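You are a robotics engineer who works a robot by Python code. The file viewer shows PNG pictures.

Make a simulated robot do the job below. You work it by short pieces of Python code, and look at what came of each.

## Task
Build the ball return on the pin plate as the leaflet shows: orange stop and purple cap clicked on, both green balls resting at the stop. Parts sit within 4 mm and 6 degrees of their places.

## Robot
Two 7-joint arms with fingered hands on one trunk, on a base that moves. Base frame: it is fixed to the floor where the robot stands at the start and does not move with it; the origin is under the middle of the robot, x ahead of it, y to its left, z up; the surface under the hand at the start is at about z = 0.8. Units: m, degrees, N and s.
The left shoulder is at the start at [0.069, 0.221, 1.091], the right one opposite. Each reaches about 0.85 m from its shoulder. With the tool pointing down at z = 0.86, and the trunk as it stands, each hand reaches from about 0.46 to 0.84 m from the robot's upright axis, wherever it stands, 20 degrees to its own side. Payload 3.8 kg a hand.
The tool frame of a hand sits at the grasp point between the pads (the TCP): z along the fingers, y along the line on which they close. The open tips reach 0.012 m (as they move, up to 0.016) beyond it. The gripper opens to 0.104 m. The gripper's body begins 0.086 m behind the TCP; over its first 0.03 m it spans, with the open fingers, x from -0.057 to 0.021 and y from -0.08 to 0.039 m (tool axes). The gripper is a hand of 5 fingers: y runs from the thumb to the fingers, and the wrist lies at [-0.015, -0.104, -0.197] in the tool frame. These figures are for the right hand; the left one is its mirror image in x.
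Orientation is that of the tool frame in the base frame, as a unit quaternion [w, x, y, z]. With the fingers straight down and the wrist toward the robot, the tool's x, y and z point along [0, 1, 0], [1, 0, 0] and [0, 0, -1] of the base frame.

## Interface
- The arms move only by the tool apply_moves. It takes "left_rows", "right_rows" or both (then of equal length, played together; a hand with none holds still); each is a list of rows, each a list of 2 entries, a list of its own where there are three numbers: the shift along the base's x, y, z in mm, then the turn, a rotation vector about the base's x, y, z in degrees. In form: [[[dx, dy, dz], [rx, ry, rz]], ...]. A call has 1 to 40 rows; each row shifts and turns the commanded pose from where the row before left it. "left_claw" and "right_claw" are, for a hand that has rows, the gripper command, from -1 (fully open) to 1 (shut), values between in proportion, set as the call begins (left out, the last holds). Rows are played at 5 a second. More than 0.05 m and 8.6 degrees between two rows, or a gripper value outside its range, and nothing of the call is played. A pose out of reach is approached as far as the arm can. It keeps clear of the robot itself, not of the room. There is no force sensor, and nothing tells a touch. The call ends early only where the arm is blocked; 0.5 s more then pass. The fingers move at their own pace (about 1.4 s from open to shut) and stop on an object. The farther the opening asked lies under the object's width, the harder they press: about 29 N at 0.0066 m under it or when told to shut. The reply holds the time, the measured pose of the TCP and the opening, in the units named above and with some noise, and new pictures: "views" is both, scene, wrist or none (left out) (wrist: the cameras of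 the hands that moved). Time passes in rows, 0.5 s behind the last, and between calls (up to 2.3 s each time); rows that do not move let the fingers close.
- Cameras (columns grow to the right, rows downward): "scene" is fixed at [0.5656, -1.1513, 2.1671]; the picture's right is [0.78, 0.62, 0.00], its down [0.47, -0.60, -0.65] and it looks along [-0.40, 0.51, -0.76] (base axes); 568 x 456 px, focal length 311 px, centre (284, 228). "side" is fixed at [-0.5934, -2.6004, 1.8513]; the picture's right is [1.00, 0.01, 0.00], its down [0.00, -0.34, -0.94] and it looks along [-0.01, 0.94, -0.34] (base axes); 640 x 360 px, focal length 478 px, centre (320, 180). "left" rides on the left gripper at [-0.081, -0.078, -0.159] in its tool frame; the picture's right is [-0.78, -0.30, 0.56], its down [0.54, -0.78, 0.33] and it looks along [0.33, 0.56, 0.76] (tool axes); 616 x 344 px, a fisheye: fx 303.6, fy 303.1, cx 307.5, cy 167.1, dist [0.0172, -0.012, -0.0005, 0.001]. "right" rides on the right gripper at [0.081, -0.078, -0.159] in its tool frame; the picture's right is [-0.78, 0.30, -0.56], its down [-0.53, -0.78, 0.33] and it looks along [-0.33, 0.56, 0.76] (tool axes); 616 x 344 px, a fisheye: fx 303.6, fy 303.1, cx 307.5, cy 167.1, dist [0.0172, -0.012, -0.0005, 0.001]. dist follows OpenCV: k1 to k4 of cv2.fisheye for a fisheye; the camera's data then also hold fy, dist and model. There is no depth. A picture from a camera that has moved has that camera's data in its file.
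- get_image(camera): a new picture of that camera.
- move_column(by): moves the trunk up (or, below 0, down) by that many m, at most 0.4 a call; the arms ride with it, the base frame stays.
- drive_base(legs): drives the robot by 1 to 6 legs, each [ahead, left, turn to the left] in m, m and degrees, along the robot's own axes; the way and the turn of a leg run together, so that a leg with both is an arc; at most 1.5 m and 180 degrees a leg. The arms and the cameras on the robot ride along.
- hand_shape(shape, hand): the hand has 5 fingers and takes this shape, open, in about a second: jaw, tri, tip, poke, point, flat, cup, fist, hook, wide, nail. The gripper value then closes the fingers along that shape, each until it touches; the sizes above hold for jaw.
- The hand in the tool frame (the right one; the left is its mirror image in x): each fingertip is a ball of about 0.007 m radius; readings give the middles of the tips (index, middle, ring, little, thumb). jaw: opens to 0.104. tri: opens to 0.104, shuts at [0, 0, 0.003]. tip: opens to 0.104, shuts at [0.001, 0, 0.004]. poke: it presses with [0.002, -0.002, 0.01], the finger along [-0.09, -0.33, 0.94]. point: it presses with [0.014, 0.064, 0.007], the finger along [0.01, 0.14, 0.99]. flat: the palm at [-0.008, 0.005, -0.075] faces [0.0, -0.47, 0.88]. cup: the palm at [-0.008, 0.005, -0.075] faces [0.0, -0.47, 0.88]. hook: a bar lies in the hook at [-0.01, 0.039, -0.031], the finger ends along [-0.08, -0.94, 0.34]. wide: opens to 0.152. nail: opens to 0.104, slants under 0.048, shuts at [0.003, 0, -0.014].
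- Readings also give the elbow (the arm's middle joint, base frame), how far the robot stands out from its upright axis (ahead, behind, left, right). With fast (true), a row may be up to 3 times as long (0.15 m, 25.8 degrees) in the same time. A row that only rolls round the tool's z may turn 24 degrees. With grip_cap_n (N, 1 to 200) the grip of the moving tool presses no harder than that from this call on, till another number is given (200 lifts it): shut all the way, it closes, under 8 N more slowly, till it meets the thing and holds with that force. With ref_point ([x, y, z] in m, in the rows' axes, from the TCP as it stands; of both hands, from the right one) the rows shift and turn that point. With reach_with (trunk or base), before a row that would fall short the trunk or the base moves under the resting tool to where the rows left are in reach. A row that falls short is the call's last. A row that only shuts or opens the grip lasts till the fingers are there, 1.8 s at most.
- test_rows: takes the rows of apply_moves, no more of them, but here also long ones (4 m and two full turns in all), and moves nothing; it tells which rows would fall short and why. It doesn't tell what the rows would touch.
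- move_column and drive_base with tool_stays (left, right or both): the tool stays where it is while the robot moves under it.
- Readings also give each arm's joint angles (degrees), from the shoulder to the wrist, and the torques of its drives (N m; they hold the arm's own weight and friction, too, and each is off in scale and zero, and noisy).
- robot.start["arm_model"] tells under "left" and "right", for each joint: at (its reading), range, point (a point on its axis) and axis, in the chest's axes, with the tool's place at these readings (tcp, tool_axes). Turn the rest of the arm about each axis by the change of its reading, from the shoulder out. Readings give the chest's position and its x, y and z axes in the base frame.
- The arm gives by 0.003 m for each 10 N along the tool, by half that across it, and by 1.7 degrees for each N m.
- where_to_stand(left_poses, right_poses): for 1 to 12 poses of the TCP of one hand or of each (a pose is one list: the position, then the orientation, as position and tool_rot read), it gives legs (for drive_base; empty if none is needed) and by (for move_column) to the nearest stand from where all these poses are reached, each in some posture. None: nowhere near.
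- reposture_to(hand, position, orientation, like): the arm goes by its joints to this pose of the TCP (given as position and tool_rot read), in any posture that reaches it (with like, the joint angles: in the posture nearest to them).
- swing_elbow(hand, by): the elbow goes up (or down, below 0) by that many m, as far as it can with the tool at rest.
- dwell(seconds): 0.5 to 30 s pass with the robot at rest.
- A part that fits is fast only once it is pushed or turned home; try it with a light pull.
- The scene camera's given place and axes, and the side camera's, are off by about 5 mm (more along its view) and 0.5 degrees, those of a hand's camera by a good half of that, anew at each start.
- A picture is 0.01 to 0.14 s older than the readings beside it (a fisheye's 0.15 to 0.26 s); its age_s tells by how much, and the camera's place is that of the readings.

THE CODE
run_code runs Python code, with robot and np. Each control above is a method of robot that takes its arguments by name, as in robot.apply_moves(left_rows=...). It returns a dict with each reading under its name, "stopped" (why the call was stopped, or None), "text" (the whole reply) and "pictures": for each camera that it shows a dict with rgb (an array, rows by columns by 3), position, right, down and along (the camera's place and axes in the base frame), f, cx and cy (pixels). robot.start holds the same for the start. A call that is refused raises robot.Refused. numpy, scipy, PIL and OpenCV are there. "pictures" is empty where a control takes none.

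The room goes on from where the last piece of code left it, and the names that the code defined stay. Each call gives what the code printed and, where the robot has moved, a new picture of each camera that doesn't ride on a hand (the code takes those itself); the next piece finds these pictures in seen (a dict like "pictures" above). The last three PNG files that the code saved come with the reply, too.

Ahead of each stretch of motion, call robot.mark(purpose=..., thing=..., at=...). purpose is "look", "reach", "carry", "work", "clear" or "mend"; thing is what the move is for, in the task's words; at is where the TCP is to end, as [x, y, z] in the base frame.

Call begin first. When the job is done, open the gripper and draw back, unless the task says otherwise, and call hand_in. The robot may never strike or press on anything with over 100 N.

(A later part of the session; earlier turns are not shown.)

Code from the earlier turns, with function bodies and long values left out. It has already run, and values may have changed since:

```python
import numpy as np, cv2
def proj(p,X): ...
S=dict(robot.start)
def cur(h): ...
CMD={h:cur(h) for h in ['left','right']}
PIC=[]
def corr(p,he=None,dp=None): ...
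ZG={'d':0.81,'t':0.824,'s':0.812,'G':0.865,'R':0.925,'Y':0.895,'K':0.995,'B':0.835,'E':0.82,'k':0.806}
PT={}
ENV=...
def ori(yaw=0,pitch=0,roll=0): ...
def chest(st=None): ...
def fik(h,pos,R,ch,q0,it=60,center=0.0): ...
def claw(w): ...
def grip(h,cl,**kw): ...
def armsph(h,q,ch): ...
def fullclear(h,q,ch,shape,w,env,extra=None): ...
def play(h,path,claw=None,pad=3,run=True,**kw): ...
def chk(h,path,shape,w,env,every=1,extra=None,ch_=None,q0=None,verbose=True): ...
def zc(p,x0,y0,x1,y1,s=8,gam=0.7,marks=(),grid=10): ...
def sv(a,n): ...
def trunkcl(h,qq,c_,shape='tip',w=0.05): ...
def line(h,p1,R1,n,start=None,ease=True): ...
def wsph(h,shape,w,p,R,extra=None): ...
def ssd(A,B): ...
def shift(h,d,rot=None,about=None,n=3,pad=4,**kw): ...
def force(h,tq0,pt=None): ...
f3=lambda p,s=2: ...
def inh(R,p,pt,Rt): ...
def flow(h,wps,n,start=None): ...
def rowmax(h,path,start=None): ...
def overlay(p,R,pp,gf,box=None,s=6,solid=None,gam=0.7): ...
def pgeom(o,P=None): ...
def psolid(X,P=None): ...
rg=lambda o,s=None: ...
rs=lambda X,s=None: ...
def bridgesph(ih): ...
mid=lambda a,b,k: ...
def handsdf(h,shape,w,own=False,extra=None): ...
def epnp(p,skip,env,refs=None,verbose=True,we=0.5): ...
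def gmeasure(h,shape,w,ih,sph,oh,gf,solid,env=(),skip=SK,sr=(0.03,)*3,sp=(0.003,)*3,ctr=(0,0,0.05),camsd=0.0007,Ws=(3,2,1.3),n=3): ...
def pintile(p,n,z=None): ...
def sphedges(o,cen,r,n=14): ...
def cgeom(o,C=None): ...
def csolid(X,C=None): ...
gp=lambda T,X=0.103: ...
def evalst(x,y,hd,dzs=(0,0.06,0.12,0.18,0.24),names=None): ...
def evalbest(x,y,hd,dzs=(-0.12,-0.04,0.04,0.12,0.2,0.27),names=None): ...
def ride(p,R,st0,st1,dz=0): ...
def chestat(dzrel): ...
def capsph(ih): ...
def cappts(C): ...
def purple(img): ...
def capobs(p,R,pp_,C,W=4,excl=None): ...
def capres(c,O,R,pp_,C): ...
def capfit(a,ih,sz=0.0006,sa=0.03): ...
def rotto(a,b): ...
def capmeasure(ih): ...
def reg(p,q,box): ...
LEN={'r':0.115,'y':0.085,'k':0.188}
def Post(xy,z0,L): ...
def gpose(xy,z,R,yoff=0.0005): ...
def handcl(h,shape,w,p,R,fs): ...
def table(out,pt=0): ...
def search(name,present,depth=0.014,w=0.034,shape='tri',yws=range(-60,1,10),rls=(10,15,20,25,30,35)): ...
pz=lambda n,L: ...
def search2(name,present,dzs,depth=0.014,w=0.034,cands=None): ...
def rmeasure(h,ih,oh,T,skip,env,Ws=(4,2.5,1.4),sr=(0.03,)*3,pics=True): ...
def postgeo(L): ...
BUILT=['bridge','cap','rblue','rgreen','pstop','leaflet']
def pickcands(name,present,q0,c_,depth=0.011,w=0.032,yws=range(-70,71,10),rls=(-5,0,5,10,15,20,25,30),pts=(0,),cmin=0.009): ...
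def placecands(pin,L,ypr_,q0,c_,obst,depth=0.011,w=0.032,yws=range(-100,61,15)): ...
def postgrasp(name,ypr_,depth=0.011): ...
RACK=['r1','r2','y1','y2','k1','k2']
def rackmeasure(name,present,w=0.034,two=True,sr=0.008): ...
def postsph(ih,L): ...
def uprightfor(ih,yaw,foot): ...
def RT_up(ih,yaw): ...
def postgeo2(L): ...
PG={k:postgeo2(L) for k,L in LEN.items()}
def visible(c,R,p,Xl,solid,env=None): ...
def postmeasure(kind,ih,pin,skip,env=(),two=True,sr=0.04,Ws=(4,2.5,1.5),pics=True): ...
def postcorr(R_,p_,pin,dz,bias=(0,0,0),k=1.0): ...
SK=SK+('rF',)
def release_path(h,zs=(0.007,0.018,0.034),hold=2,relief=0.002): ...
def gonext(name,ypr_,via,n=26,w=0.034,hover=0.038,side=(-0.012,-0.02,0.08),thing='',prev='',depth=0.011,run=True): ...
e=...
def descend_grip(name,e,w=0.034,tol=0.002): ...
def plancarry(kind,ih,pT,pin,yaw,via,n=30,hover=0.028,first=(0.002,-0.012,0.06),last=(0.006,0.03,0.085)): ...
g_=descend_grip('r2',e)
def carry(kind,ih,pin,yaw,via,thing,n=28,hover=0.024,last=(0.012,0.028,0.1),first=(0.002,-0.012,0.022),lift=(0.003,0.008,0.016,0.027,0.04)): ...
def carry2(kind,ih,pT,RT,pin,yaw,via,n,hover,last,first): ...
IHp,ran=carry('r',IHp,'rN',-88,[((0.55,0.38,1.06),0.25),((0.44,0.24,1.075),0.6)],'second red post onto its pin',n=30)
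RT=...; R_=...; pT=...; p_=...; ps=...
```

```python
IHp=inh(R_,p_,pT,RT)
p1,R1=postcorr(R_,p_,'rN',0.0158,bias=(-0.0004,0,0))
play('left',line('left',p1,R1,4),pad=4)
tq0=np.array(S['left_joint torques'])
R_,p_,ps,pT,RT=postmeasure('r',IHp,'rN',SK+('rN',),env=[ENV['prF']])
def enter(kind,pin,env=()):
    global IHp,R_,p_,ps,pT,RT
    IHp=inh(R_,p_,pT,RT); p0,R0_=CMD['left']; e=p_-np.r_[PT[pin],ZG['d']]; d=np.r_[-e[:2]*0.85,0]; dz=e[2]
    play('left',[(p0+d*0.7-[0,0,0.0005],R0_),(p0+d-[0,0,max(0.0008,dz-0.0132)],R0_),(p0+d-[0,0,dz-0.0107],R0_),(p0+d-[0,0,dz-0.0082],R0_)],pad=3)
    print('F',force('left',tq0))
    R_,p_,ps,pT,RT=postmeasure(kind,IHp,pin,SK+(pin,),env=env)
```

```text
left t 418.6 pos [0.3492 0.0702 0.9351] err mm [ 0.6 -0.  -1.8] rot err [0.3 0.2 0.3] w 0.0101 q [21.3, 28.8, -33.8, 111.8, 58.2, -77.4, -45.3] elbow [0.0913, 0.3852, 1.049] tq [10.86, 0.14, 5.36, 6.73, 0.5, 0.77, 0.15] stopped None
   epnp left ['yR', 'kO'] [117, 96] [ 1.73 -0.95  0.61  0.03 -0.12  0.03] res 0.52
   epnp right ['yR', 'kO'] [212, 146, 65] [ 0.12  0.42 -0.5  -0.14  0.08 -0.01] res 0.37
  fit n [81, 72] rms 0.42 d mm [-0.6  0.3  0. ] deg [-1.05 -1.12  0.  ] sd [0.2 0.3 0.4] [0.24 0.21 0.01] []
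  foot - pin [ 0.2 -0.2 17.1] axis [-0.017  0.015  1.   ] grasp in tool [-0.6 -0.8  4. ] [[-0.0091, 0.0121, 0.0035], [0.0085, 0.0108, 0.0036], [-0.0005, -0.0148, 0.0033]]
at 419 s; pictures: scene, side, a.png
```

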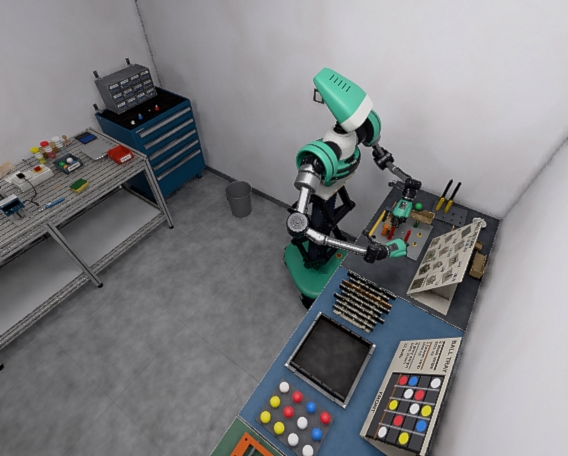

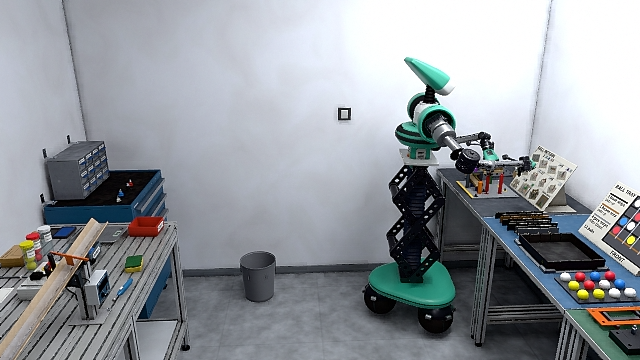

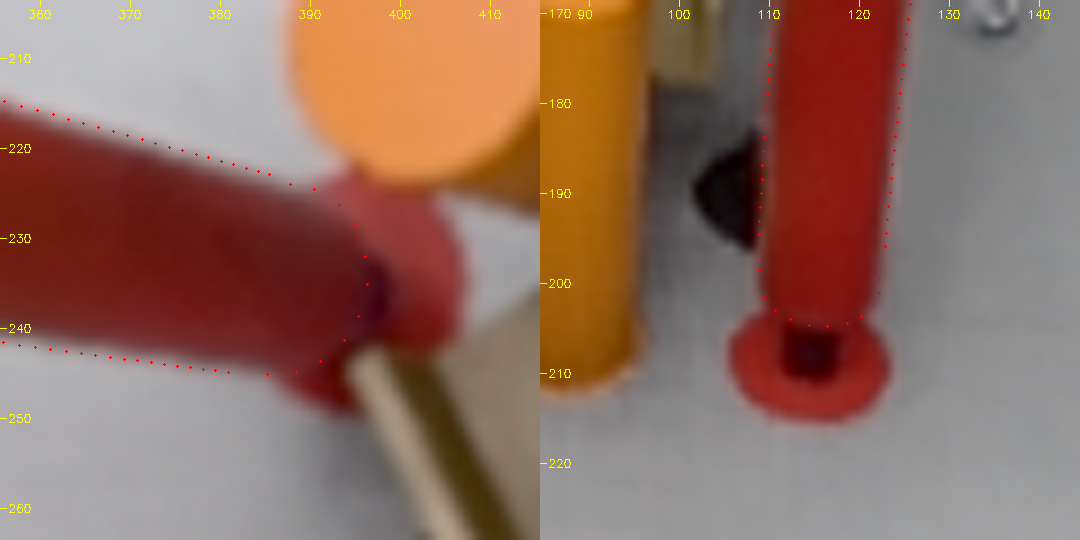

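```python
def home(kind,pin,thing,env=()):
    global IHp,R_,p_,ps,pT,RT
    e=p_-np.r_[PT[pin],ZG['d']]; F=force('left',tq0)
    if np.linalg.norm(e[:2])>0.0013 or e[2]>0.0098 or abs(F[2])>2.5: print('NOT ENTERED'); return False
    IHp=inh(R_,p_,pT,RT); tilt=R_[:2,2]*LEN[kind]*0.9
    robot.mark(purpose='work',thing=thing,at=(CMD['left'][0]-[0,0,e[2]]).tolist())
    shift('left',[-tilt[0]*0.6,-tilt[1]*0.6,-e[2]-0.0022],n=4,pad=3); print('F',force('left',tq0),'tcp dz',round((cur('left')[0][2]-ps[0]['tcp'][2])*1000,1))
    R_,p_,ps,pT,RT=postmeasure(kind,IHp,pin,SK+(pin,),env=env); return True
enter('r','rN',[ENV['prF']])
okh=home('r','rN','press the red post home',[ENV['prF']])
```

```text
left t 420.1 pos [0.3489 0.069  0.9275] err mm [ 0.5 -1.4 -0.4] rot err [0.3 0.2 0.3] w 0.0101 q [20.6, 28.8, -34.2, 111.2, 57.8, -76.3, -46.0] elbow [0.0903, 0.3856, 1.0456] tq [10.85, -0.55, 5.64, 6.96, 0.46, 0.68, 0.08] stopped None
F [ 0.2 -0.4 -0.6]
   epnp left ['yR', 'kO'] [111, 87] [ 0.75 -1.13 -0.53 -0.02 -0.12  0.07] res 0.53
   epnp right ['yR', 'kO'] [209, 140, 65] [ 0.15  0.36 -0.53 -0.13  0.08 -0.01] res 0.37
  fit n [77, 70] rms 0.46 d mm [ 0.   0.1 -0.1] deg [-0.21 -0.11  0.  ] sd [0.2 0.3 0.5] [0.25 0.22 0.01] []
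  foot - pin [-0.3 -0.7  8.2] axis [-0.019  0.021  1.   ] grasp in tool [-0.6 -0.9  4.1] [[-0.0091, 0.0121, 0.0035], [0.0085, 0.0108, 0.0036], [0.0002, -0.0149, 0.0027]]
left t 421.6 pos [0.3528 0.0686 0.9183] err mm [ 3.2 -0.5  0.8] rot err [0.3 0.2 0.1] w 0.0105 q [20.6, 28.2, -34.8, 109.5, 57.4, -75.2, -47.0] elbow [0.0923, 0.3799, 1.0415] tq [9.42, -0.36, 5.25, 5.7, 0.34, 0.75, 0.07] stopped None
F [-0.8  1.4  3.6] tcp dz -7.0
   epnp left ['yR', 'kO'] [109, 87] [ 0.54 -0.73 -0.16  0.01 -0.08  0.02] res 0.48
   epnp right ['yR', 'kO'] [213, 150, 62] [ 0.15  0.33 -0.65 -0.14  0.09  0.01] res 0.36
  fit n [77, 70] rms 0.53 d mm [ 0.3 -0.4 -0.8] deg [1.63 1.73 0.  ] sd [0.3 0.3 0.6] [0.28 0.23 0.01] []
  foot - pin [-0.2 -0.2 -1.2] axis [ 0.011 -0.009  1.   ] grasp in tool [-0.4 -0.5  4.9] [[-0.0083, 0.0119, 0.0038], [0.0085, 0.0108, 0.0036], [0.0002, -0.0149, 0.0027]]
at 422 s; pictures: scene, side, a.png
```

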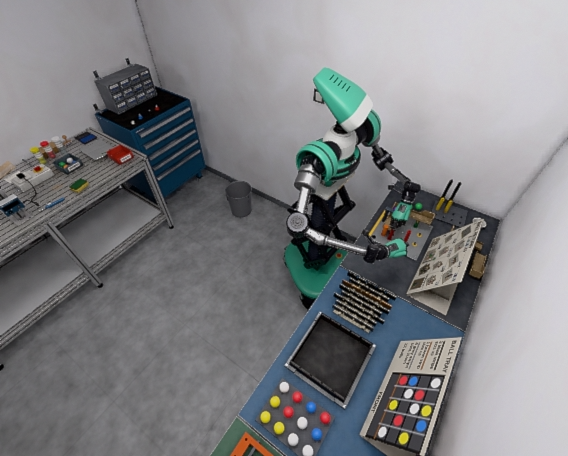

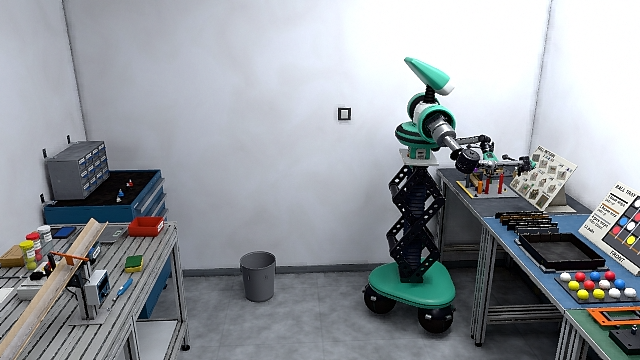

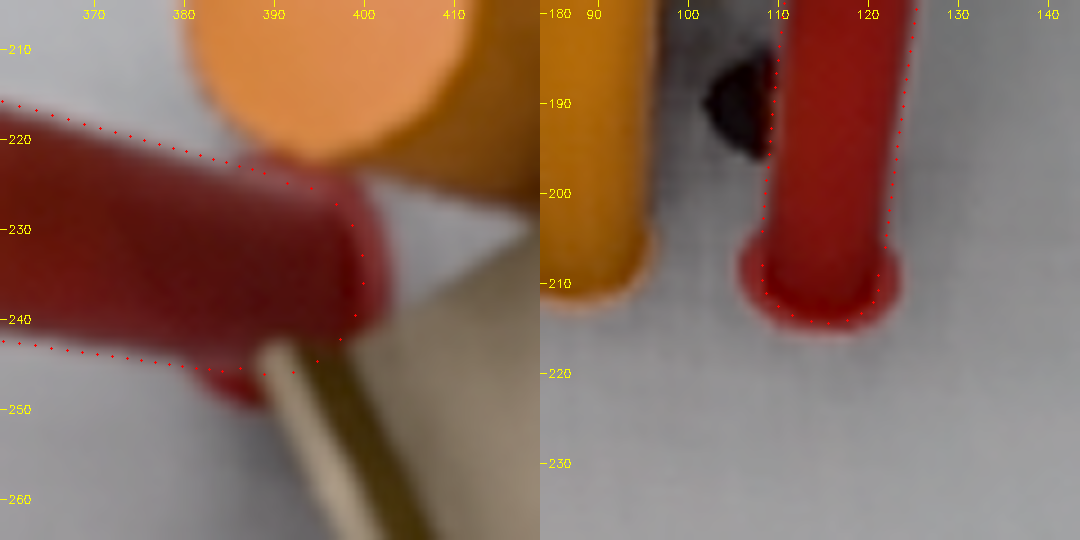

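```python
ENV['prN']=Post(PT['rN'],ZG['d'],0.115); BUILT.append('prN'); SK=SK+('rN',)
qL=np.array([35,45,-7,85,67,-84,-27.]); c_=chest(); print(RACK)
for nm,pres in (('y2',RACK),('y1',RACK),('y1',['y1','k1','k2']),('y2',['y2','k1','k2'])):
    C=pickcands(nm,pres,qL,c_,yws=range(-70,71,10),rls=(10,15,20,25,30,35,40),pts=(-8,0,8),depth=0.010); C.sort(key=lambda o:-min(o['c']*2,o['m'],o['wall']*0.8)+abs(o['ypr'][1])*0.3+o['ypr'][2]*0.1)
    print(nm,pres)
    for o in C[:6]: print('   ',o)
qP=np.array([28,40,-19,110,58,-79,-38.])
for pin in ('yL','yR'):
    for rl in (20,28,35): print(pin,rl,placecands(pin,0.085,(0,0,rl),qP,c_,BUILT,yws=range(-90,46,15)))
```

```text
['y1', 'y2', 'k1', 'k2']
y2 ['y1', 'y2', 'k1', 'k2']
    {'c': 12, 'ypr': (-40, -8, 20), 'm': 36, 'wall': 42, 'q': [25, 44, -14, 73, 53, -59, -50]}
    {'c': 12, 'ypr': (40, 0, 35), 'm': 22, 'wall': 106, 'q': [45, 26, -36, 55, -8, -86, 43]}
    {'c': 12, 'ypr': (40, 8, 35), 'm': 23, 'wall': 112, 'q': [40, 26, -35, 60, -16, -86, 49]}
    {'c': 12, 'ypr': (40, 0, 40), 'm': 21, 'wall': 111, 'q': [48, 24, -39, 49, -10, -87, 43]}
    {'c': 11, 'ypr': (-50, -8, 30), 'm': 38, 'wall': 32, 'q': [19, 45, -12, 79, 54, -52, -63]}
    {'c': 11, 'ypr': (40, -8, 30), 'm': 23, 'wall': 96, 'q': [47, 28, -34, 52, 3, -85, 39]}
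y1 ['y1', 'y2', 'k1', 'k2']
    {'c': 16, 'ypr': (-60, 8, 35), 'm': 43, 'wall': 28, 'q': [-2, 41, 9, 86, 81, -47, -95]}
    {'c': 12, 'ypr': (-50, -8, 15), 'm': 35, 'wall': 25, 'q': [18, 47, -8, 79, 63, -65, -60]}
    {'c': 16, 'ypr': (-60, 8, 40), 'm': 45, 'wall': 28, 'q': [-5, 40, 10, 88, 82, -41, -98]}
    {'c': 12, 'ypr': (-50, 8, 25), 'm': 41, 'wall': 26, 'q': [1, 43, 7, 85, 74, -49, -75]}
    {'c': 12, 'ypr': (-50, 0, 20), 'm': 38, 'wall': 22, 'q': [9, 46, 0, 83, 68, -56, -66]}
    {'c': 11, 'ypr': (-70, -8, 20), 'm': 35, 'wall': 24, 'q': [18, 47, -7, 75, 73, -68, -87]}
y1 ['y1', 'k1', 'k2']
    {'c': 22, 'ypr': (10, 8, 30), 'm': 40, 'wall': 51, 'q': [10, 40, -18, 96, -7, -66, 31]}
    {'c': 20, 'ypr': (10, 0, 30), 'm': 37, 'wall': 49, 'q': [17, 42, -22, 92, 2, -72, 26]}
    {'c': 28, 'ypr': (10, 8, 35), 'm': 39, 'wall': 56, 'q': [12, 40, -21, 94, -12, -69, 31]}
    {'c': 36, 'ypr': (0, 0, 40), 'm': 40, 'wall': 45, 'q': [14, 43, -24, 94, -5, -68, 19]}
    {'c': 36, 'ypr': (0, 8, 40), 'm': 38, 'wall': 50, 'q': [7, 40, -18, 97, -15, -62, 24]}
    {'c': 32, 'ypr': (10, 8, 40), 'm': 38, 'wall': 61, 'q': [14, 39, -25, 93, -17, -72, 32]}
y2 ['y2', 'k1', 'k2']
    {'c': 34, 'ypr': (-10, 8, 40), 'm': 44, 'wall': 58, 'q': [11, 37, -15, 89, -8, -49, 10]}
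    {'c': 25, 'ypr': (0, 8, 30), 'm': 43, 'wall': 59, 'q': [15, 38, -16, 87, -1, -55, 17]}
    {'c': 24, 'ypr': (0, 0, 25), 'm': 40, 'wall': 55, 'q': [22, 41, -19, 83, 13, -60, 10]}
    {'c': 32, 'ypr': (-10, 8, 35), 'm': 44, 'wall': 54, 'q': [11, 38, -13, 89, 0, -48, 7]}
    {'c': 30, 'ypr': (0, 8, 35), 'm': 43, 'wall': 63, 'q': [16, 38, -19, 87, -8, -56, 19]}
    {'c': 34, 'ypr': (-10, 0, 40), 'm': 41, 'wall': 53, 'q': [18, 41, -22, 86, 0, -56, 6]}
yL 20 [(-15, 8, 29, 142)]
yL 28 [(-15, 11, 27, 150), (0, 11, 18, 178)]
yL 35 [(-15, 12, 25, 159), (0, 12, 15, 190)]
yR 20 [(-75, 9, 35, 134), (-60, 17, 34, 140), (-45, 23, 33, 153), (-30, 17, 32, 171), (-15, 11, 26, 195), (0, 6, 18, 221), (45, 12, 1, 250)]
yR 28 [(-60, 6, 33, 137), (-45, 13, 31, 155), (-30, 8, 31, 178), (45, 15, 2, 250)]
yR 35 [(30, 7, 1, 250), (45, 17, 1, 250)]
at 422 s; pictures: none, as the robot has not moved
```

```python
ENV['pyR']=Post(PT['yR'],ZG['d'],0.085); ENV['pyL']=Post(PT['yL'],ZG['d'],0.085)
def placetab(pin,L,obst,pts,rls,yws,depth=0.010,w=0.032):
    for pt in pts:
        print('pitch',pt,' yaw',*['%9d'%y for y in yws])
        for rl in rls:
            o=[]
            for yw in yws:
                R=ori(yw,pt,rl); p,_=gpose(PT[pin],ZG['d']+L-depth,R); cs=[min(handcl('left','tri',w,p+[0,0,dz],R,[ENV[k]]) for dz in (0,0.015,0.03)) for k in obst]; o.append('%3.0f%-6s'%(min(cs)*1000,obst[int(np.argmin(cs))][:6]))
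            print('   roll %3d  '%rl,*o)
placetab('yL',0.085,['rgreen','leaflet','prF','prN','bridge','cap','pyR'],(-8,0,8),(20,25,30,35),(-30,-20,-10,0,10,20))
placetab('yR',0.085,['rgreen','leaflet','prF','prN','bridge','cap'],(-8,),(15,20,25),(-60,-50,-40,-30,-20))
```

```text
pitch -8  yaw       -30       -20       -10         0        10        20
   roll  20     6rgreen  10rgreen   7rgreen   4rgreen   2rgreen  -0rgreen
   roll  25     6rgreen  10rgreen  12rgreen   8rgreen   6rgreen   3rgreen
   roll  30     6rgreen  10rgreen  13rgreen  11rgreen   7rgreen   4rgreen
   roll  35     6rgreen  10rgreen  14rgreen  12rgreen   8rgreen   4rgreen
pitch 0  yaw       -30       -20       -10         0        10        20
   roll  20     6rgreen   9rgreen   7rgreen   6rgreen   5rgreen   0rgreen
   roll  25     6rgreen   9rgreen  12rgreen  10rgreen   7rgreen   3rgreen
   roll  30     6rgreen  10rgreen  13rgreen  11rgreen   7rgreen   4rgreen
   roll  35     6rgreen  10rgreen  13rgreen  12rgreen   8rgreen   4rgreen
pitch 8  yaw       -30       -20       -10         0        10        20
   roll  20     5rgreen   9rgreen   9rgreen   9rgreen   6rgreen   3rgreen
   roll  25     6rgreen  10rgreen  13rgreen  11rgreen   7rgreen   4rgreen
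   roll  30     6rgreen  10rgreen  13rgreen  11rgreen   7rgreen   4rgreen
   roll  35     6rgreen  10rgreen   7prN     12rgreen   8rgreen   4rgreen
pitch -8  yaw       -60       -50       -40       -30       -20
   roll  15    25prF     30prF     27prF     24prF     22prF   
   roll  20    19prF     24prF     21prF     18prF     16prF   
   roll  25    13prF     18prF     15prF     12prF     10prF
at 422 s; pictures: none, as the robot has not moved
```

```python
if gonext('y2',(-40,-8,20),[((0.43,0.24,1.0),0.5)],n=24,w=0.032,side=(-0.006,-0.03,0.075),thing='first yellow post',prev='second red post',depth=0.010):
    ps,R_,p_,pT,RT,e=rackmeasure('y2',RACK,w=0.032)
    sv(f3(ps[0],2),'a.png'); sv(zc(ps[1],0,0,300,260,3),'b.png')
```

```text
True {'wallL': 43, 'y1': 12, 'y2': 6, 'k1': 12, 'k2': 22, 'rblue': 55, 'rgreen': 51, 'pstop': 45, 'prF': 49, 'prN': 6} [ 25.  43. -12.  73.  52. -59. -51.] (np.float64(0.0277), np.float64(3.4))
every row is in reach
left fingertips at the last pose, as n
left t 423.1 pos [0.3496 0.0695 0.9522] err mm [-0.   0.4  0.7] rot err [0.3 0.2 0.3] w 0.0328 q [22.8, 28.9, -33.5, 113.2, 59.0, -79.2, -43.6] elbow [0.0993, 0.3855, 1.0466] tq [10.61, -0.46, 5.69, 6.8, 0.54, 0.63, 0.15] stopped None
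left t 428.7 pos [0.5191 0.4696 0.9247] err mm [0.2 1.7 0.2] rot err [ 0.2 -0.1  0.3] w 0.0328 q [25.9, 45.0, -11.2, 77.8, 51.8, -64.1, -47.9] elbow [0.0957, 0.4577, 1.1025] tq [12.08, 9.32, 7.01, 5.97, 0.16, 0.76, 0.15] stopped None
  fit n [68, 41] rms 0.46 d mm [-0.2  0.1 -0.5] deg [ 0.07 -0.3   0.  ] sd [0.4 0.2 0.5] [0.19 0.31 0.01] []
  grasp point [0.5191 0.469  0.8815] - tips centre [  1.3  -1.3 -39.1] in tool [-13.4   7.8  39.7]
at 429 s; pictures: scene, side, a.png, b.png
```

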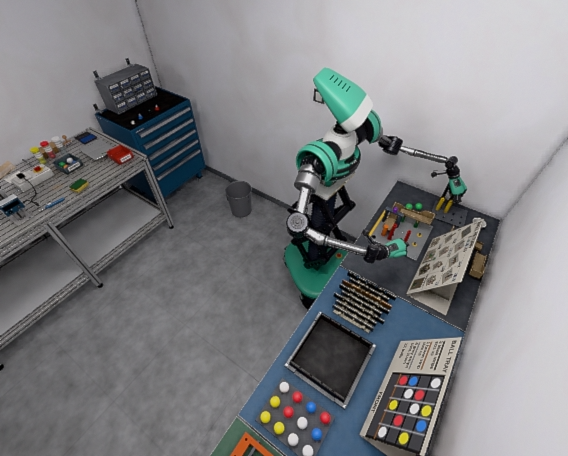

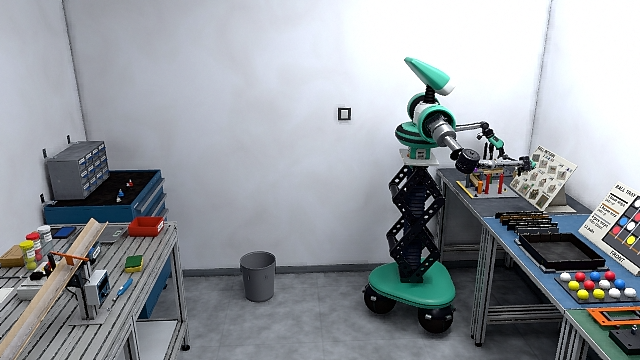

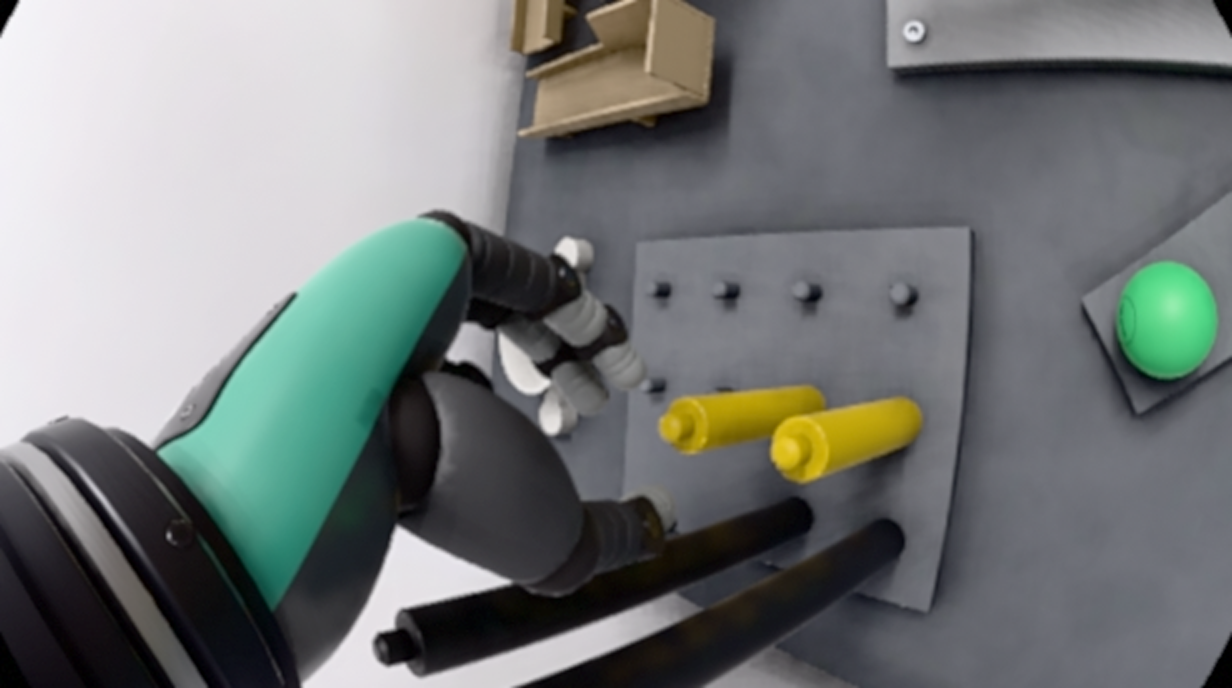

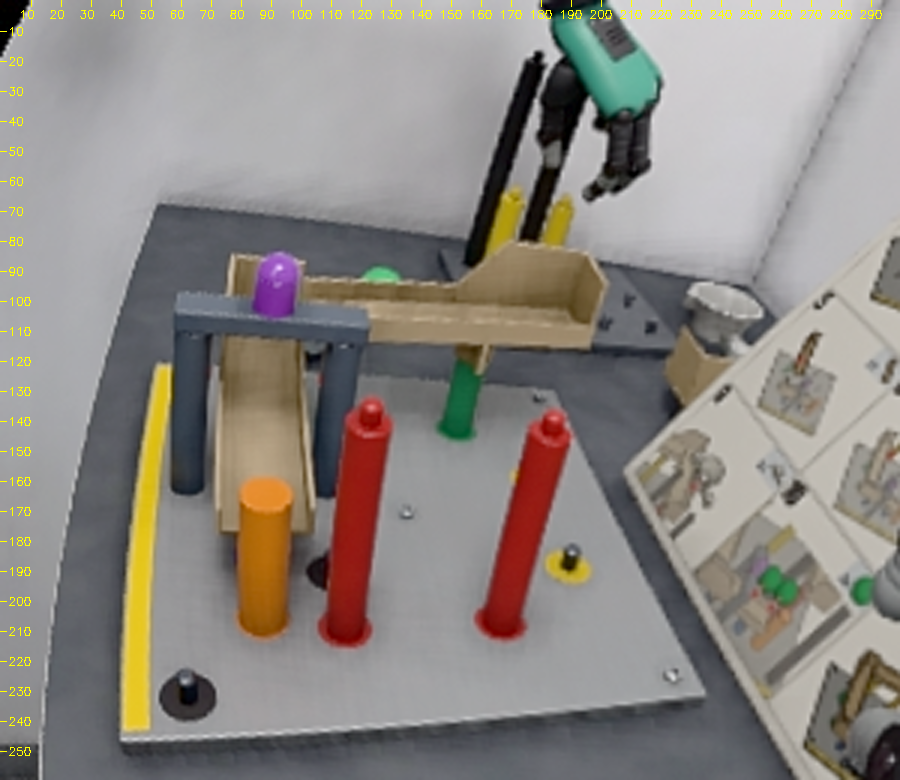

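```python
g_=descend_grip('y2',e+[-0.0005,0.0004,0.001],w=0.032)
sv(zc(PIC[-2],240,140,460,300,4),'a.png'); sv(zc(PIC[-1],140,0,250,120,6),'b.png')
```

```text
left t 430.6 pos [0.5205 0.4665 0.8855] err mm [ 0.9 -0.6 -1. ] rot err [ 0.2 -0.1  0.3] w 0.0328 q [25.1, 42.4, -12.6, 73.2, 50.8, -59.3, -50.2] elbow [0.0976, 0.4479, 1.095] tq [12.47, 8.17, 6.45, 6.36, 0.23, 0.77, 0.07] stopped None
  fit n [59, 44] rms 0.46 d mm [ 0.5 -0.4  0.5] deg [-0.1  -0.15 -0.  ] sd [0.4 0.2 0.4] [0.21 0.28 0.01] []
  grasp point [0.52   0.4686 0.8825] - tips centre [-0.5  0.8  1.4] in tool [ 0.7 -0.5  2.6]
grip 0.0143 [[-0.0092, 0.0117, 0.0036], [0.0076, 0.0119, 0.0042], [0.0247, -0.007, -0.0569], [0.0367, -0.0078, -0.0629], [0.0002, -0.0171, 0.0038]] None
  fit n [44, 31] rms 0.46 d mm [0.5 1.2 0.2] deg [-0.66  0.1  -0.  ] sd [0.4 0.2 0.4] [0.23 0.34 0.01] []
  grasp point [0.5203 0.4708 0.8822] - tips centre [-0.3  2.8  0.9] in tool [ 2.1 -1.7  3.8]
at 432 s; pictures: scene, side, a.png, b.png
```

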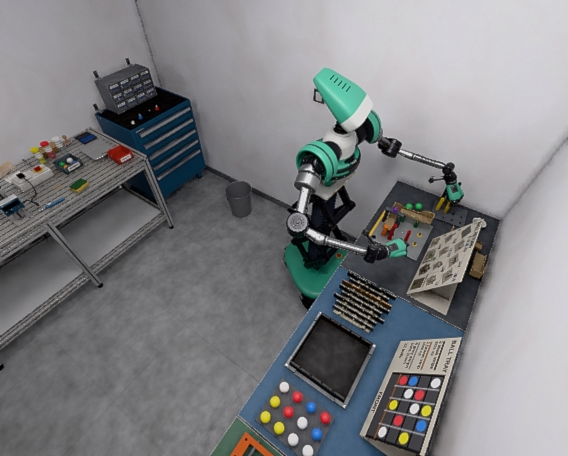

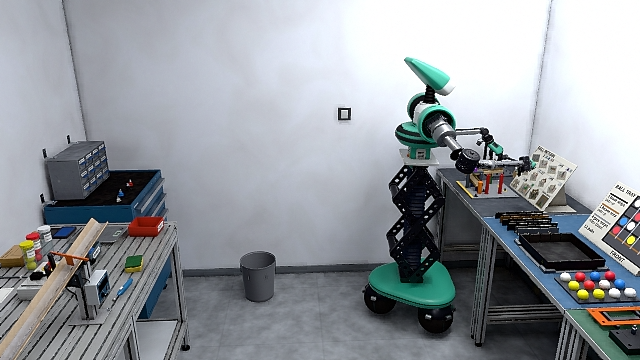

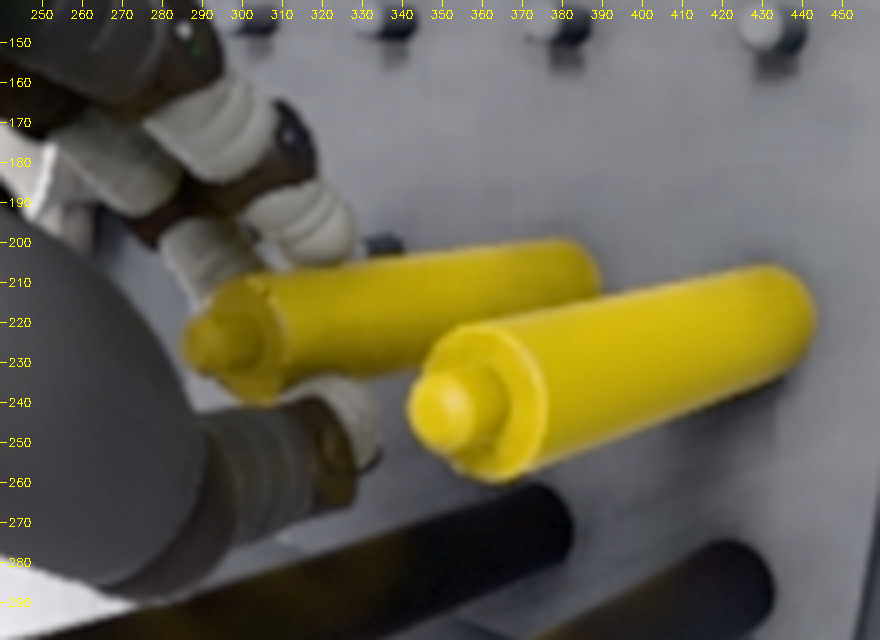

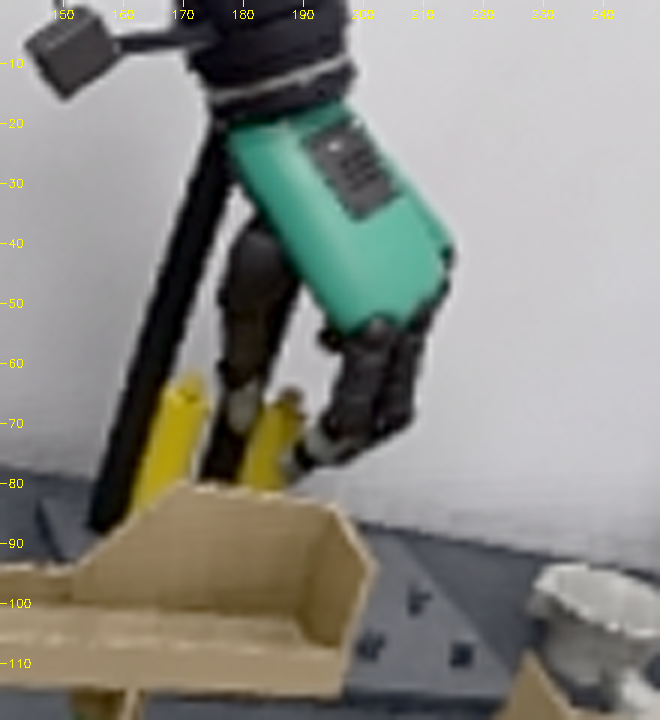

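```python
def postmeasure(kind,ih,pin,skip,env=(),two=True,sr=0.04,Ws=(4,2.5,1.5),pics=True,sp=None):
    gf,so=PG[kind]; L=LEN[kind]; sp=sp or ((0.002,0.002,0.001) if pin else (0.0004,0.0004,0.0003))
    R_,p_,ps,pT,RT=gmeasure('left','tri',0.018,ih,postsph(ih,L),'right' if two else None,gf,so,env=list(env)+[ENV['cap'],ENV['pstop']],skip=skip,sr=(sr,sr,0.0001),sp=sp,ctr=(0,0,GH.get(kind,L-0.011)),Ws=Ws,camsd=None if pin else 0.002)
    if pin: print('  foot - pin',((p_-np.r_[PT[pin],ZG['d']])*1000).round(1),'axis',R_[:,2].round(3),'grasp in tool',(RT.T@(p_+R_[:,2]*GH.get(kind,L-0.011)-pT)*1000).round(1),ps[0]['tips'][[0,1,4]].tolist())
    if pics:
        T=[]
        for p in ps:
            uv=proj(corr(p),p_).astype(int); x0=int(np.clip(uv[0]-30,0,556)); y0=int(np.clip(uv[1]-30,0,284)); T.append(overlay(p,R_,p_,gf,(x0,y0,x0+60,y0+60),9,so))
        sv(np.hstack(T),'a.png')
    return R_,p_,ps,pT,RT
GH={}
IHp,pT=g_
EP=[ENV['prF'],ENV['prN']]
IHp,ran=carry('y',IHp,'yR',-48,[((0.505,0.38,1.02),0.3),((0.485,0.25,1.04),0.7)],'first yellow post onto its pin',n=26,last=(0.002,0.025,0.1),first=(0.002,-0.016,0.025))
if ran: R_,p_,ps,pT,RT=postmeasure('y',IHp,'yR',SK+('yR',),env=EP,Ws=(6,4,2.5,1.5)); sv(f3(ps[0],2),'b.png')
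```

```text
left t 433.7 pos [0.5208 0.4678 0.9277] err mm [1.2 0.7 1.2] rot err [ 0.2 -0.1  0.3] w 0.0127 q [26.4, 44.8, -11.5, 77.6, 51.6, -64.2, -47.7] elbow [0.1016, 0.4587, 1.1043] tq [13.21, 7.65, 7.18, 6.01, 0.27, 0.83, 0.07] stopped None
   epnp left [] [] [0. 0. 0. 0. 0. 0.] res 0.00
   epnp right ['yR', 'kO'] [218, 185, 229] [ 0.16 -0.15 -0.48 -0.28  0.06  0.02] res 0.42
  fit n [62, 65] rms 0.49 d mm [ 0.8 -1.   0.1] deg [ 3.59  0.77 -0.  ] sd [0.4 0.2 0.3] [0.22 0.33 0.01] [ 0.4 -0.2 -1.8]
  hangs [ 0.015 -0.048  0.999] [ 1.9 -0.4  3.5]
True {'wallL': 44, 'y1': 26, 'k1': 28, 'k2': 30, 'rgreen': 25, 'prF': 37, 'pins': 9} [ 29.  23. -39.  98.  24. -71. -13.] (np.float64(0.0252), np.float64(0.6))
left t 439.8 pos [0.4743 0.1167 0.9096] err mm [ 0.1  1.  -1.3] rot err [0.2 0.2 0.2] w 0.013 q [29.4, 22.6, -39.0, 97.7, 23.4, -71.3, -12.8] elbow [0.1303, 0.3524, 1.0512] tq [13.2, -0.1, 5.68, 7.17, -0.16, 0.8, 0.06] stopped None
   epnp left ['yL', 'kI'] [60, 34] [-0.02 -1.09  0.13  0.03 -0.05 -0.02] res 0.48
   epnp right ['kO'] [216, 179, 169] [ 0.12  0.25 -0.21 -0.2   0.04  0.04] res 0.33
  fit n [65, 80] rms 0.50 d mm [-0.7 -0.5  0.3] deg [ 2.03 -0.27  0.  ] sd [0.3 0.2 0.3] [0.23 0.29 0.01] []
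  foot - pin [-1.3  2.  23.2] axis [-0.003 -0.037  0.999] grasp in tool [ 1.2 -0.6  2.9] [[-0.0092, 0.0117, 0.0036], [0.0093, 0.0118, 0.0032], [0.0001, -0.0157, 0.0027]]
at 440 s; pictures: scene, side, a.png, b.png
```

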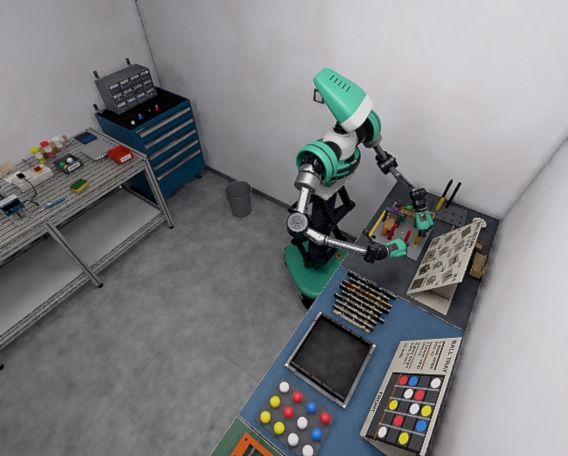

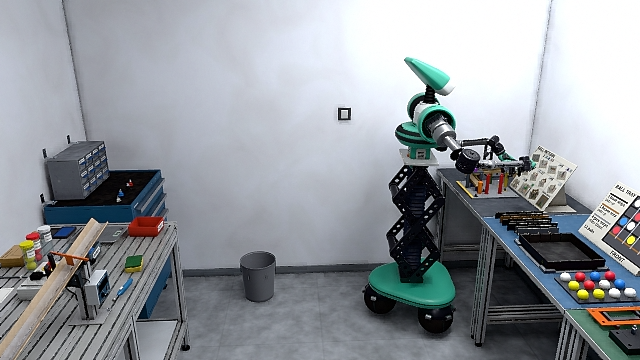

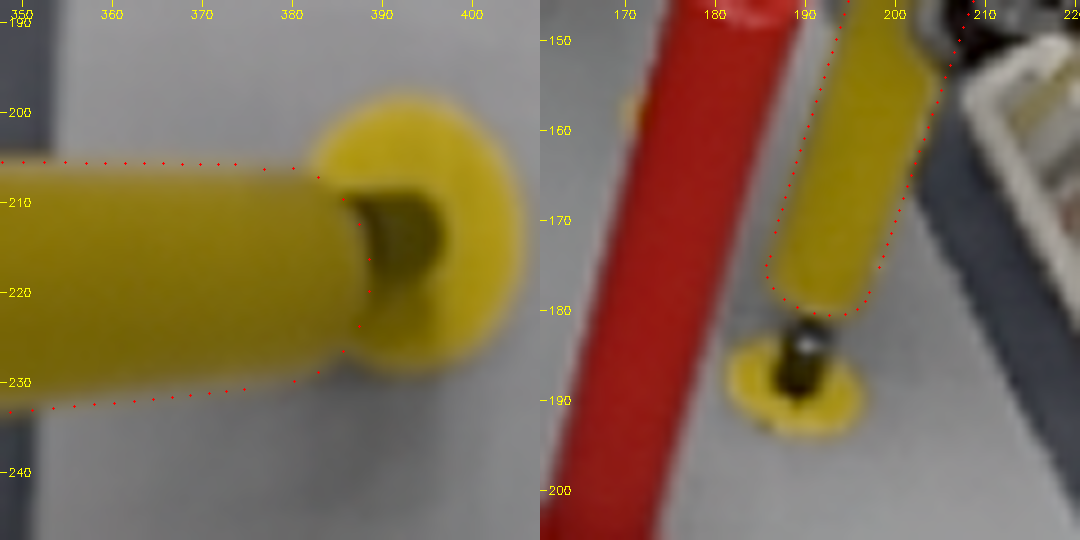

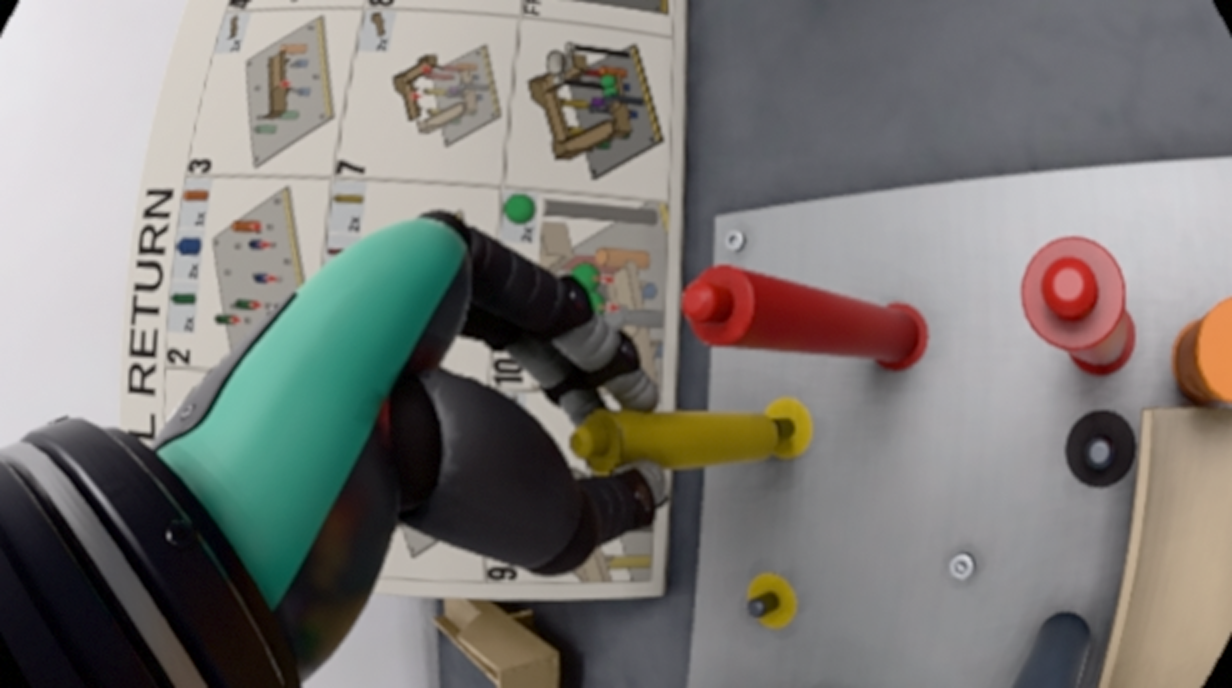

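```python
def approach(kind,pin,env=(),dz=0.0155,k=1.0):
    global IHp,R_,p_,ps,pT,RT,tq0
    IHp=inh(R_,p_,pT,RT); p1,R1=postcorr(R_,p_,pin,dz,k=k)
    play('left',line('left',p1,R1,4),pad=4); tq0=np.array(S['left_joint torques'])
    R_,p_,ps,pT,RT=postmeasure(kind,IHp,pin,SK+(pin,),env=env)
approach('y','yR',EP)
e=p_-np.r_[PT['yR'],ZG['d']]
if np.linalg.norm(e[:2])<0.0022 and e[2]>0.0125:
    enter('y','yR',EP); okh=home('y','yR','press the yellow post home',EP)
```

```text
left t 441.5 pos [0.477  0.115  0.9021] err mm [ 1.3 -1.5 -1.2] rot err [-0.1  0.1  0.3] w 0.013 q [28.3, 22.9, -38.0, 96.8, 25.0, -68.5, -13.4] elbow [0.1256, 0.3511, 1.0489] tq [13.22, -1.05, 6.05, 7.31, -0.08, 0.86, 0.14] stopped None
   epnp left ['yL', 'kI'] [54, 24] [-0.05 -0.33 -0.13 -0.05 -0.03 -0.01] res 0.48
   epnp right ['kO'] [212, 176, 169] [ 0.14  0.31 -0.13 -0.18  0.03  0.03] res 0.33
  fit n [65, 79] rms 0.49 d mm [-0.3  0.   0.4] deg [ 0.16 -0.11  0.  ] sd [0.2 0.2 0.3] [0.23 0.28 0.01] []
  foot - pin [ 0.2 -0.9 16. ] axis [-0.004  0.002  1.   ] grasp in tool [ 1.1 -0.8  2.6] [[-0.0092, 0.0117, 0.0036], [0.0094, 0.0119, 0.0044], [0.0001, -0.0157, 0.0027]]
left t 443.0 pos [0.4755 0.1176 0.8949] err mm [ 0.   0.3 -0.5] rot err [-0.2  0.1  0.3] w 0.013 q [27.8, 23.1, -38.2, 96.2, 24.8, -67.4, -13.5] elbow [0.1246, 0.3542, 1.0467] tq [12.86, -0.51, 5.7, 7.89, -0.1, 0.8, 0.12] stopped None
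F [ 1.1 -0.5 -1.3]
   epnp left ['yL', 'kI'] [52, 22] [ 0.26 -0.35  0.1  -0.02 -0.01 -0.02] res 0.51
   epnp right ['kO'] [217, 178, 160] [ 0.17  0.3  -0.17 -0.21  0.04  0.03] res 0.34
  fit n [61, 80] rms 0.53 d mm [ 0.1 -0.1 -0.4] deg [0.09 0.19 0.  ] sd [0.3 0.2 0.3] [0.23 0.32 0.01] []
  foot - pin [-0.3  0.4  8.6] axis [ 0.001 -0.     1.   ] grasp in tool [ 1.  -0.7  3. ] [[-0.0092, 0.0117, 0.0036], [0.0094, 0.0119, 0.0044], [0.0001, -0.0157, 0.0027]]
left t 444.7 pos [0.4746 0.1175 0.8856] err mm [-0.8  0.2  0.9] rot err [-0.1  0.   0.3] w 0.013 q [27.2, 22.9, -38.5, 95.3, 24.4, -66.0, -13.6] elbow [0.1232, 0.352, 1.0465] tq [10.86, 0.28, 4.64, 6.2, 0.0, 0.51, 0.04] stopped None
F [ 0.2 -0.3  3.5] tcp dz -9.2
   epnp left ['yL', 'kI'] [48, 18] [-0.16 -0.76  0.25  0.02 -0.05 -0.01] res 0.51
   epnp right ['kO'] [212, 177, 148] [ 0.12  0.27 -0.09 -0.22  0.03  0.04] res 0.35
  fit n [64, 79] rms 0.49 d mm [0.4 0.2 0.3] deg [ 0.25 -0.28 -0.  ] sd [0.3 0.2 0.3] [0.21 0.29 0.01] []
  foot - pin [-0.3  0.5 -0.3] axis [-0.006 -0.004  1.   ] grasp in tool [ 1.5 -0.6  2.8] [[-0.0076, 0.0125, 0.004], [0.0094, 0.0119, 0.0044], [0.001, -0.0155, 0.0013]]
at 445 s; pictures: scene, side, a.png
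```

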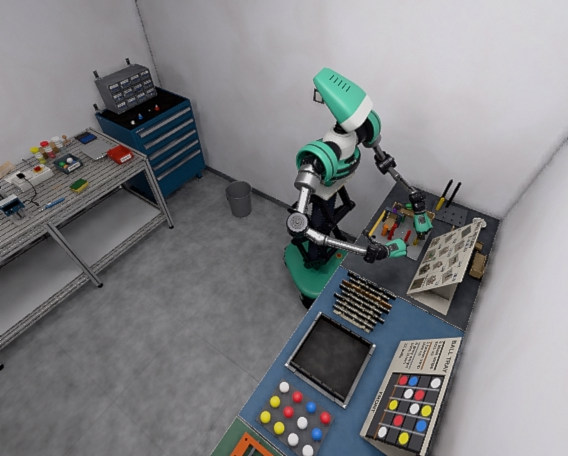

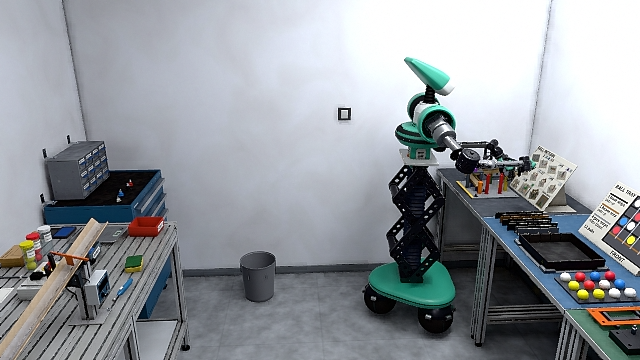

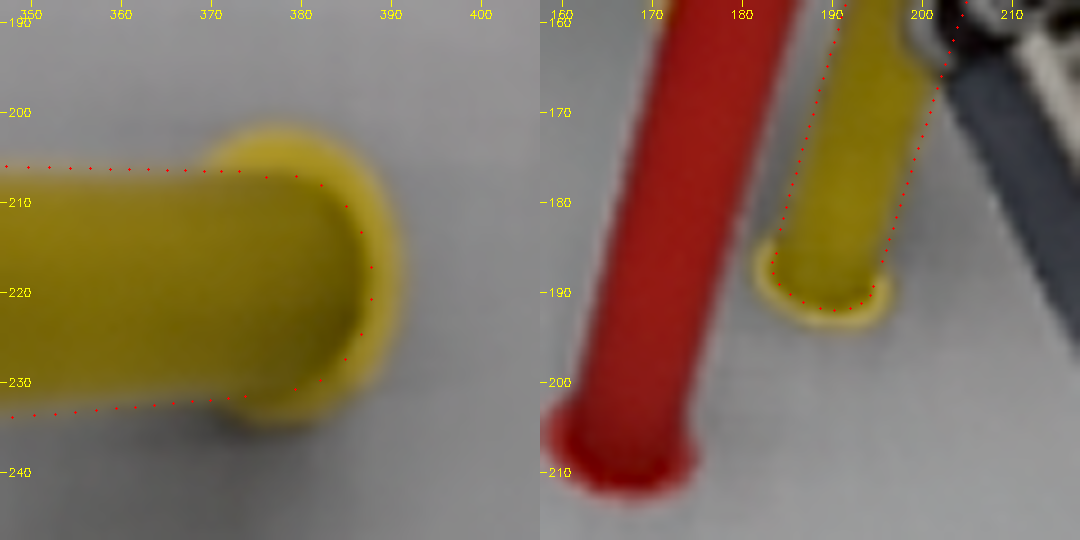

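```python
BUILT.append('pyR'); SK=SK+('yR',); EP=[ENV['prF'],ENV['prN'],ENV['pyR']]
if gonext('y1',(3,0,30),[((0.478,0.26,0.99),0.5)],n=22,w=0.032,side=(-0.002,-0.03,0.07),thing='second yellow post',prev='first yellow post',depth=0.010):
    ps,R_,p_,pT,RT,e=rackmeasure('y1',RACK,w=0.032)
    sv(f3(ps[0],2),'a.png'); sv(zc(ps[1],0,0,300,260,3),'b.png')
```

```text
True {'wallL': 48, 'y1': 6, 'k1': 28, 'k2': 23, 'rgreen': 44, 'prF': 30, 'pyR': 5} [ 13.  42. -17.  94.   4. -67.  18.] (np.float64(0.0231), np.float64(4.0))
every row is in reach
left fingertips at the last pose, as n
left t 446.2 pos [0.4742 0.119  0.9192] err mm [-1.2  1.7  0.5] rot err [-0.1  0.   0.3] w 0.0312 q [28.9, 23.6, -37.4, 99.2, 25.8, -70.9, -13.0] elbow [0.1277, 0.3575, 1.0529] tq [13.25, -0.88, 5.86, 7.34, -0.1, 0.73, 0.21] stopped None
left t 451.4 pos [0.4724 0.4604 0.9245] err mm [-1.5  0.4  0.3] rot err [-0.2  0.   0. ] w 0.0312 q [13.2, 43.6, -14.6, 99.1, 6.7, -71.6, 15.3] elbow [0.0546, 0.4528, 1.0771] tq [11.24, 6.89, 6.39, 6.08, -0.56, 0.66, 0.1] stopped None
  fit n [86, 50] rms 0.53 d mm [-0.1  0.4  1.1] deg [-0.54  0.49 -0.  ] sd [0.3 0.5 0.6] [0.37 0.22 0.01] []
  grasp point [0.4747 0.4629 0.8831] - tips centre [  1.8   0.7 -36.9] in tool [-18.    2.3  36. ]
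at 451 s; pictures: scene, side, a.png, b.png
```

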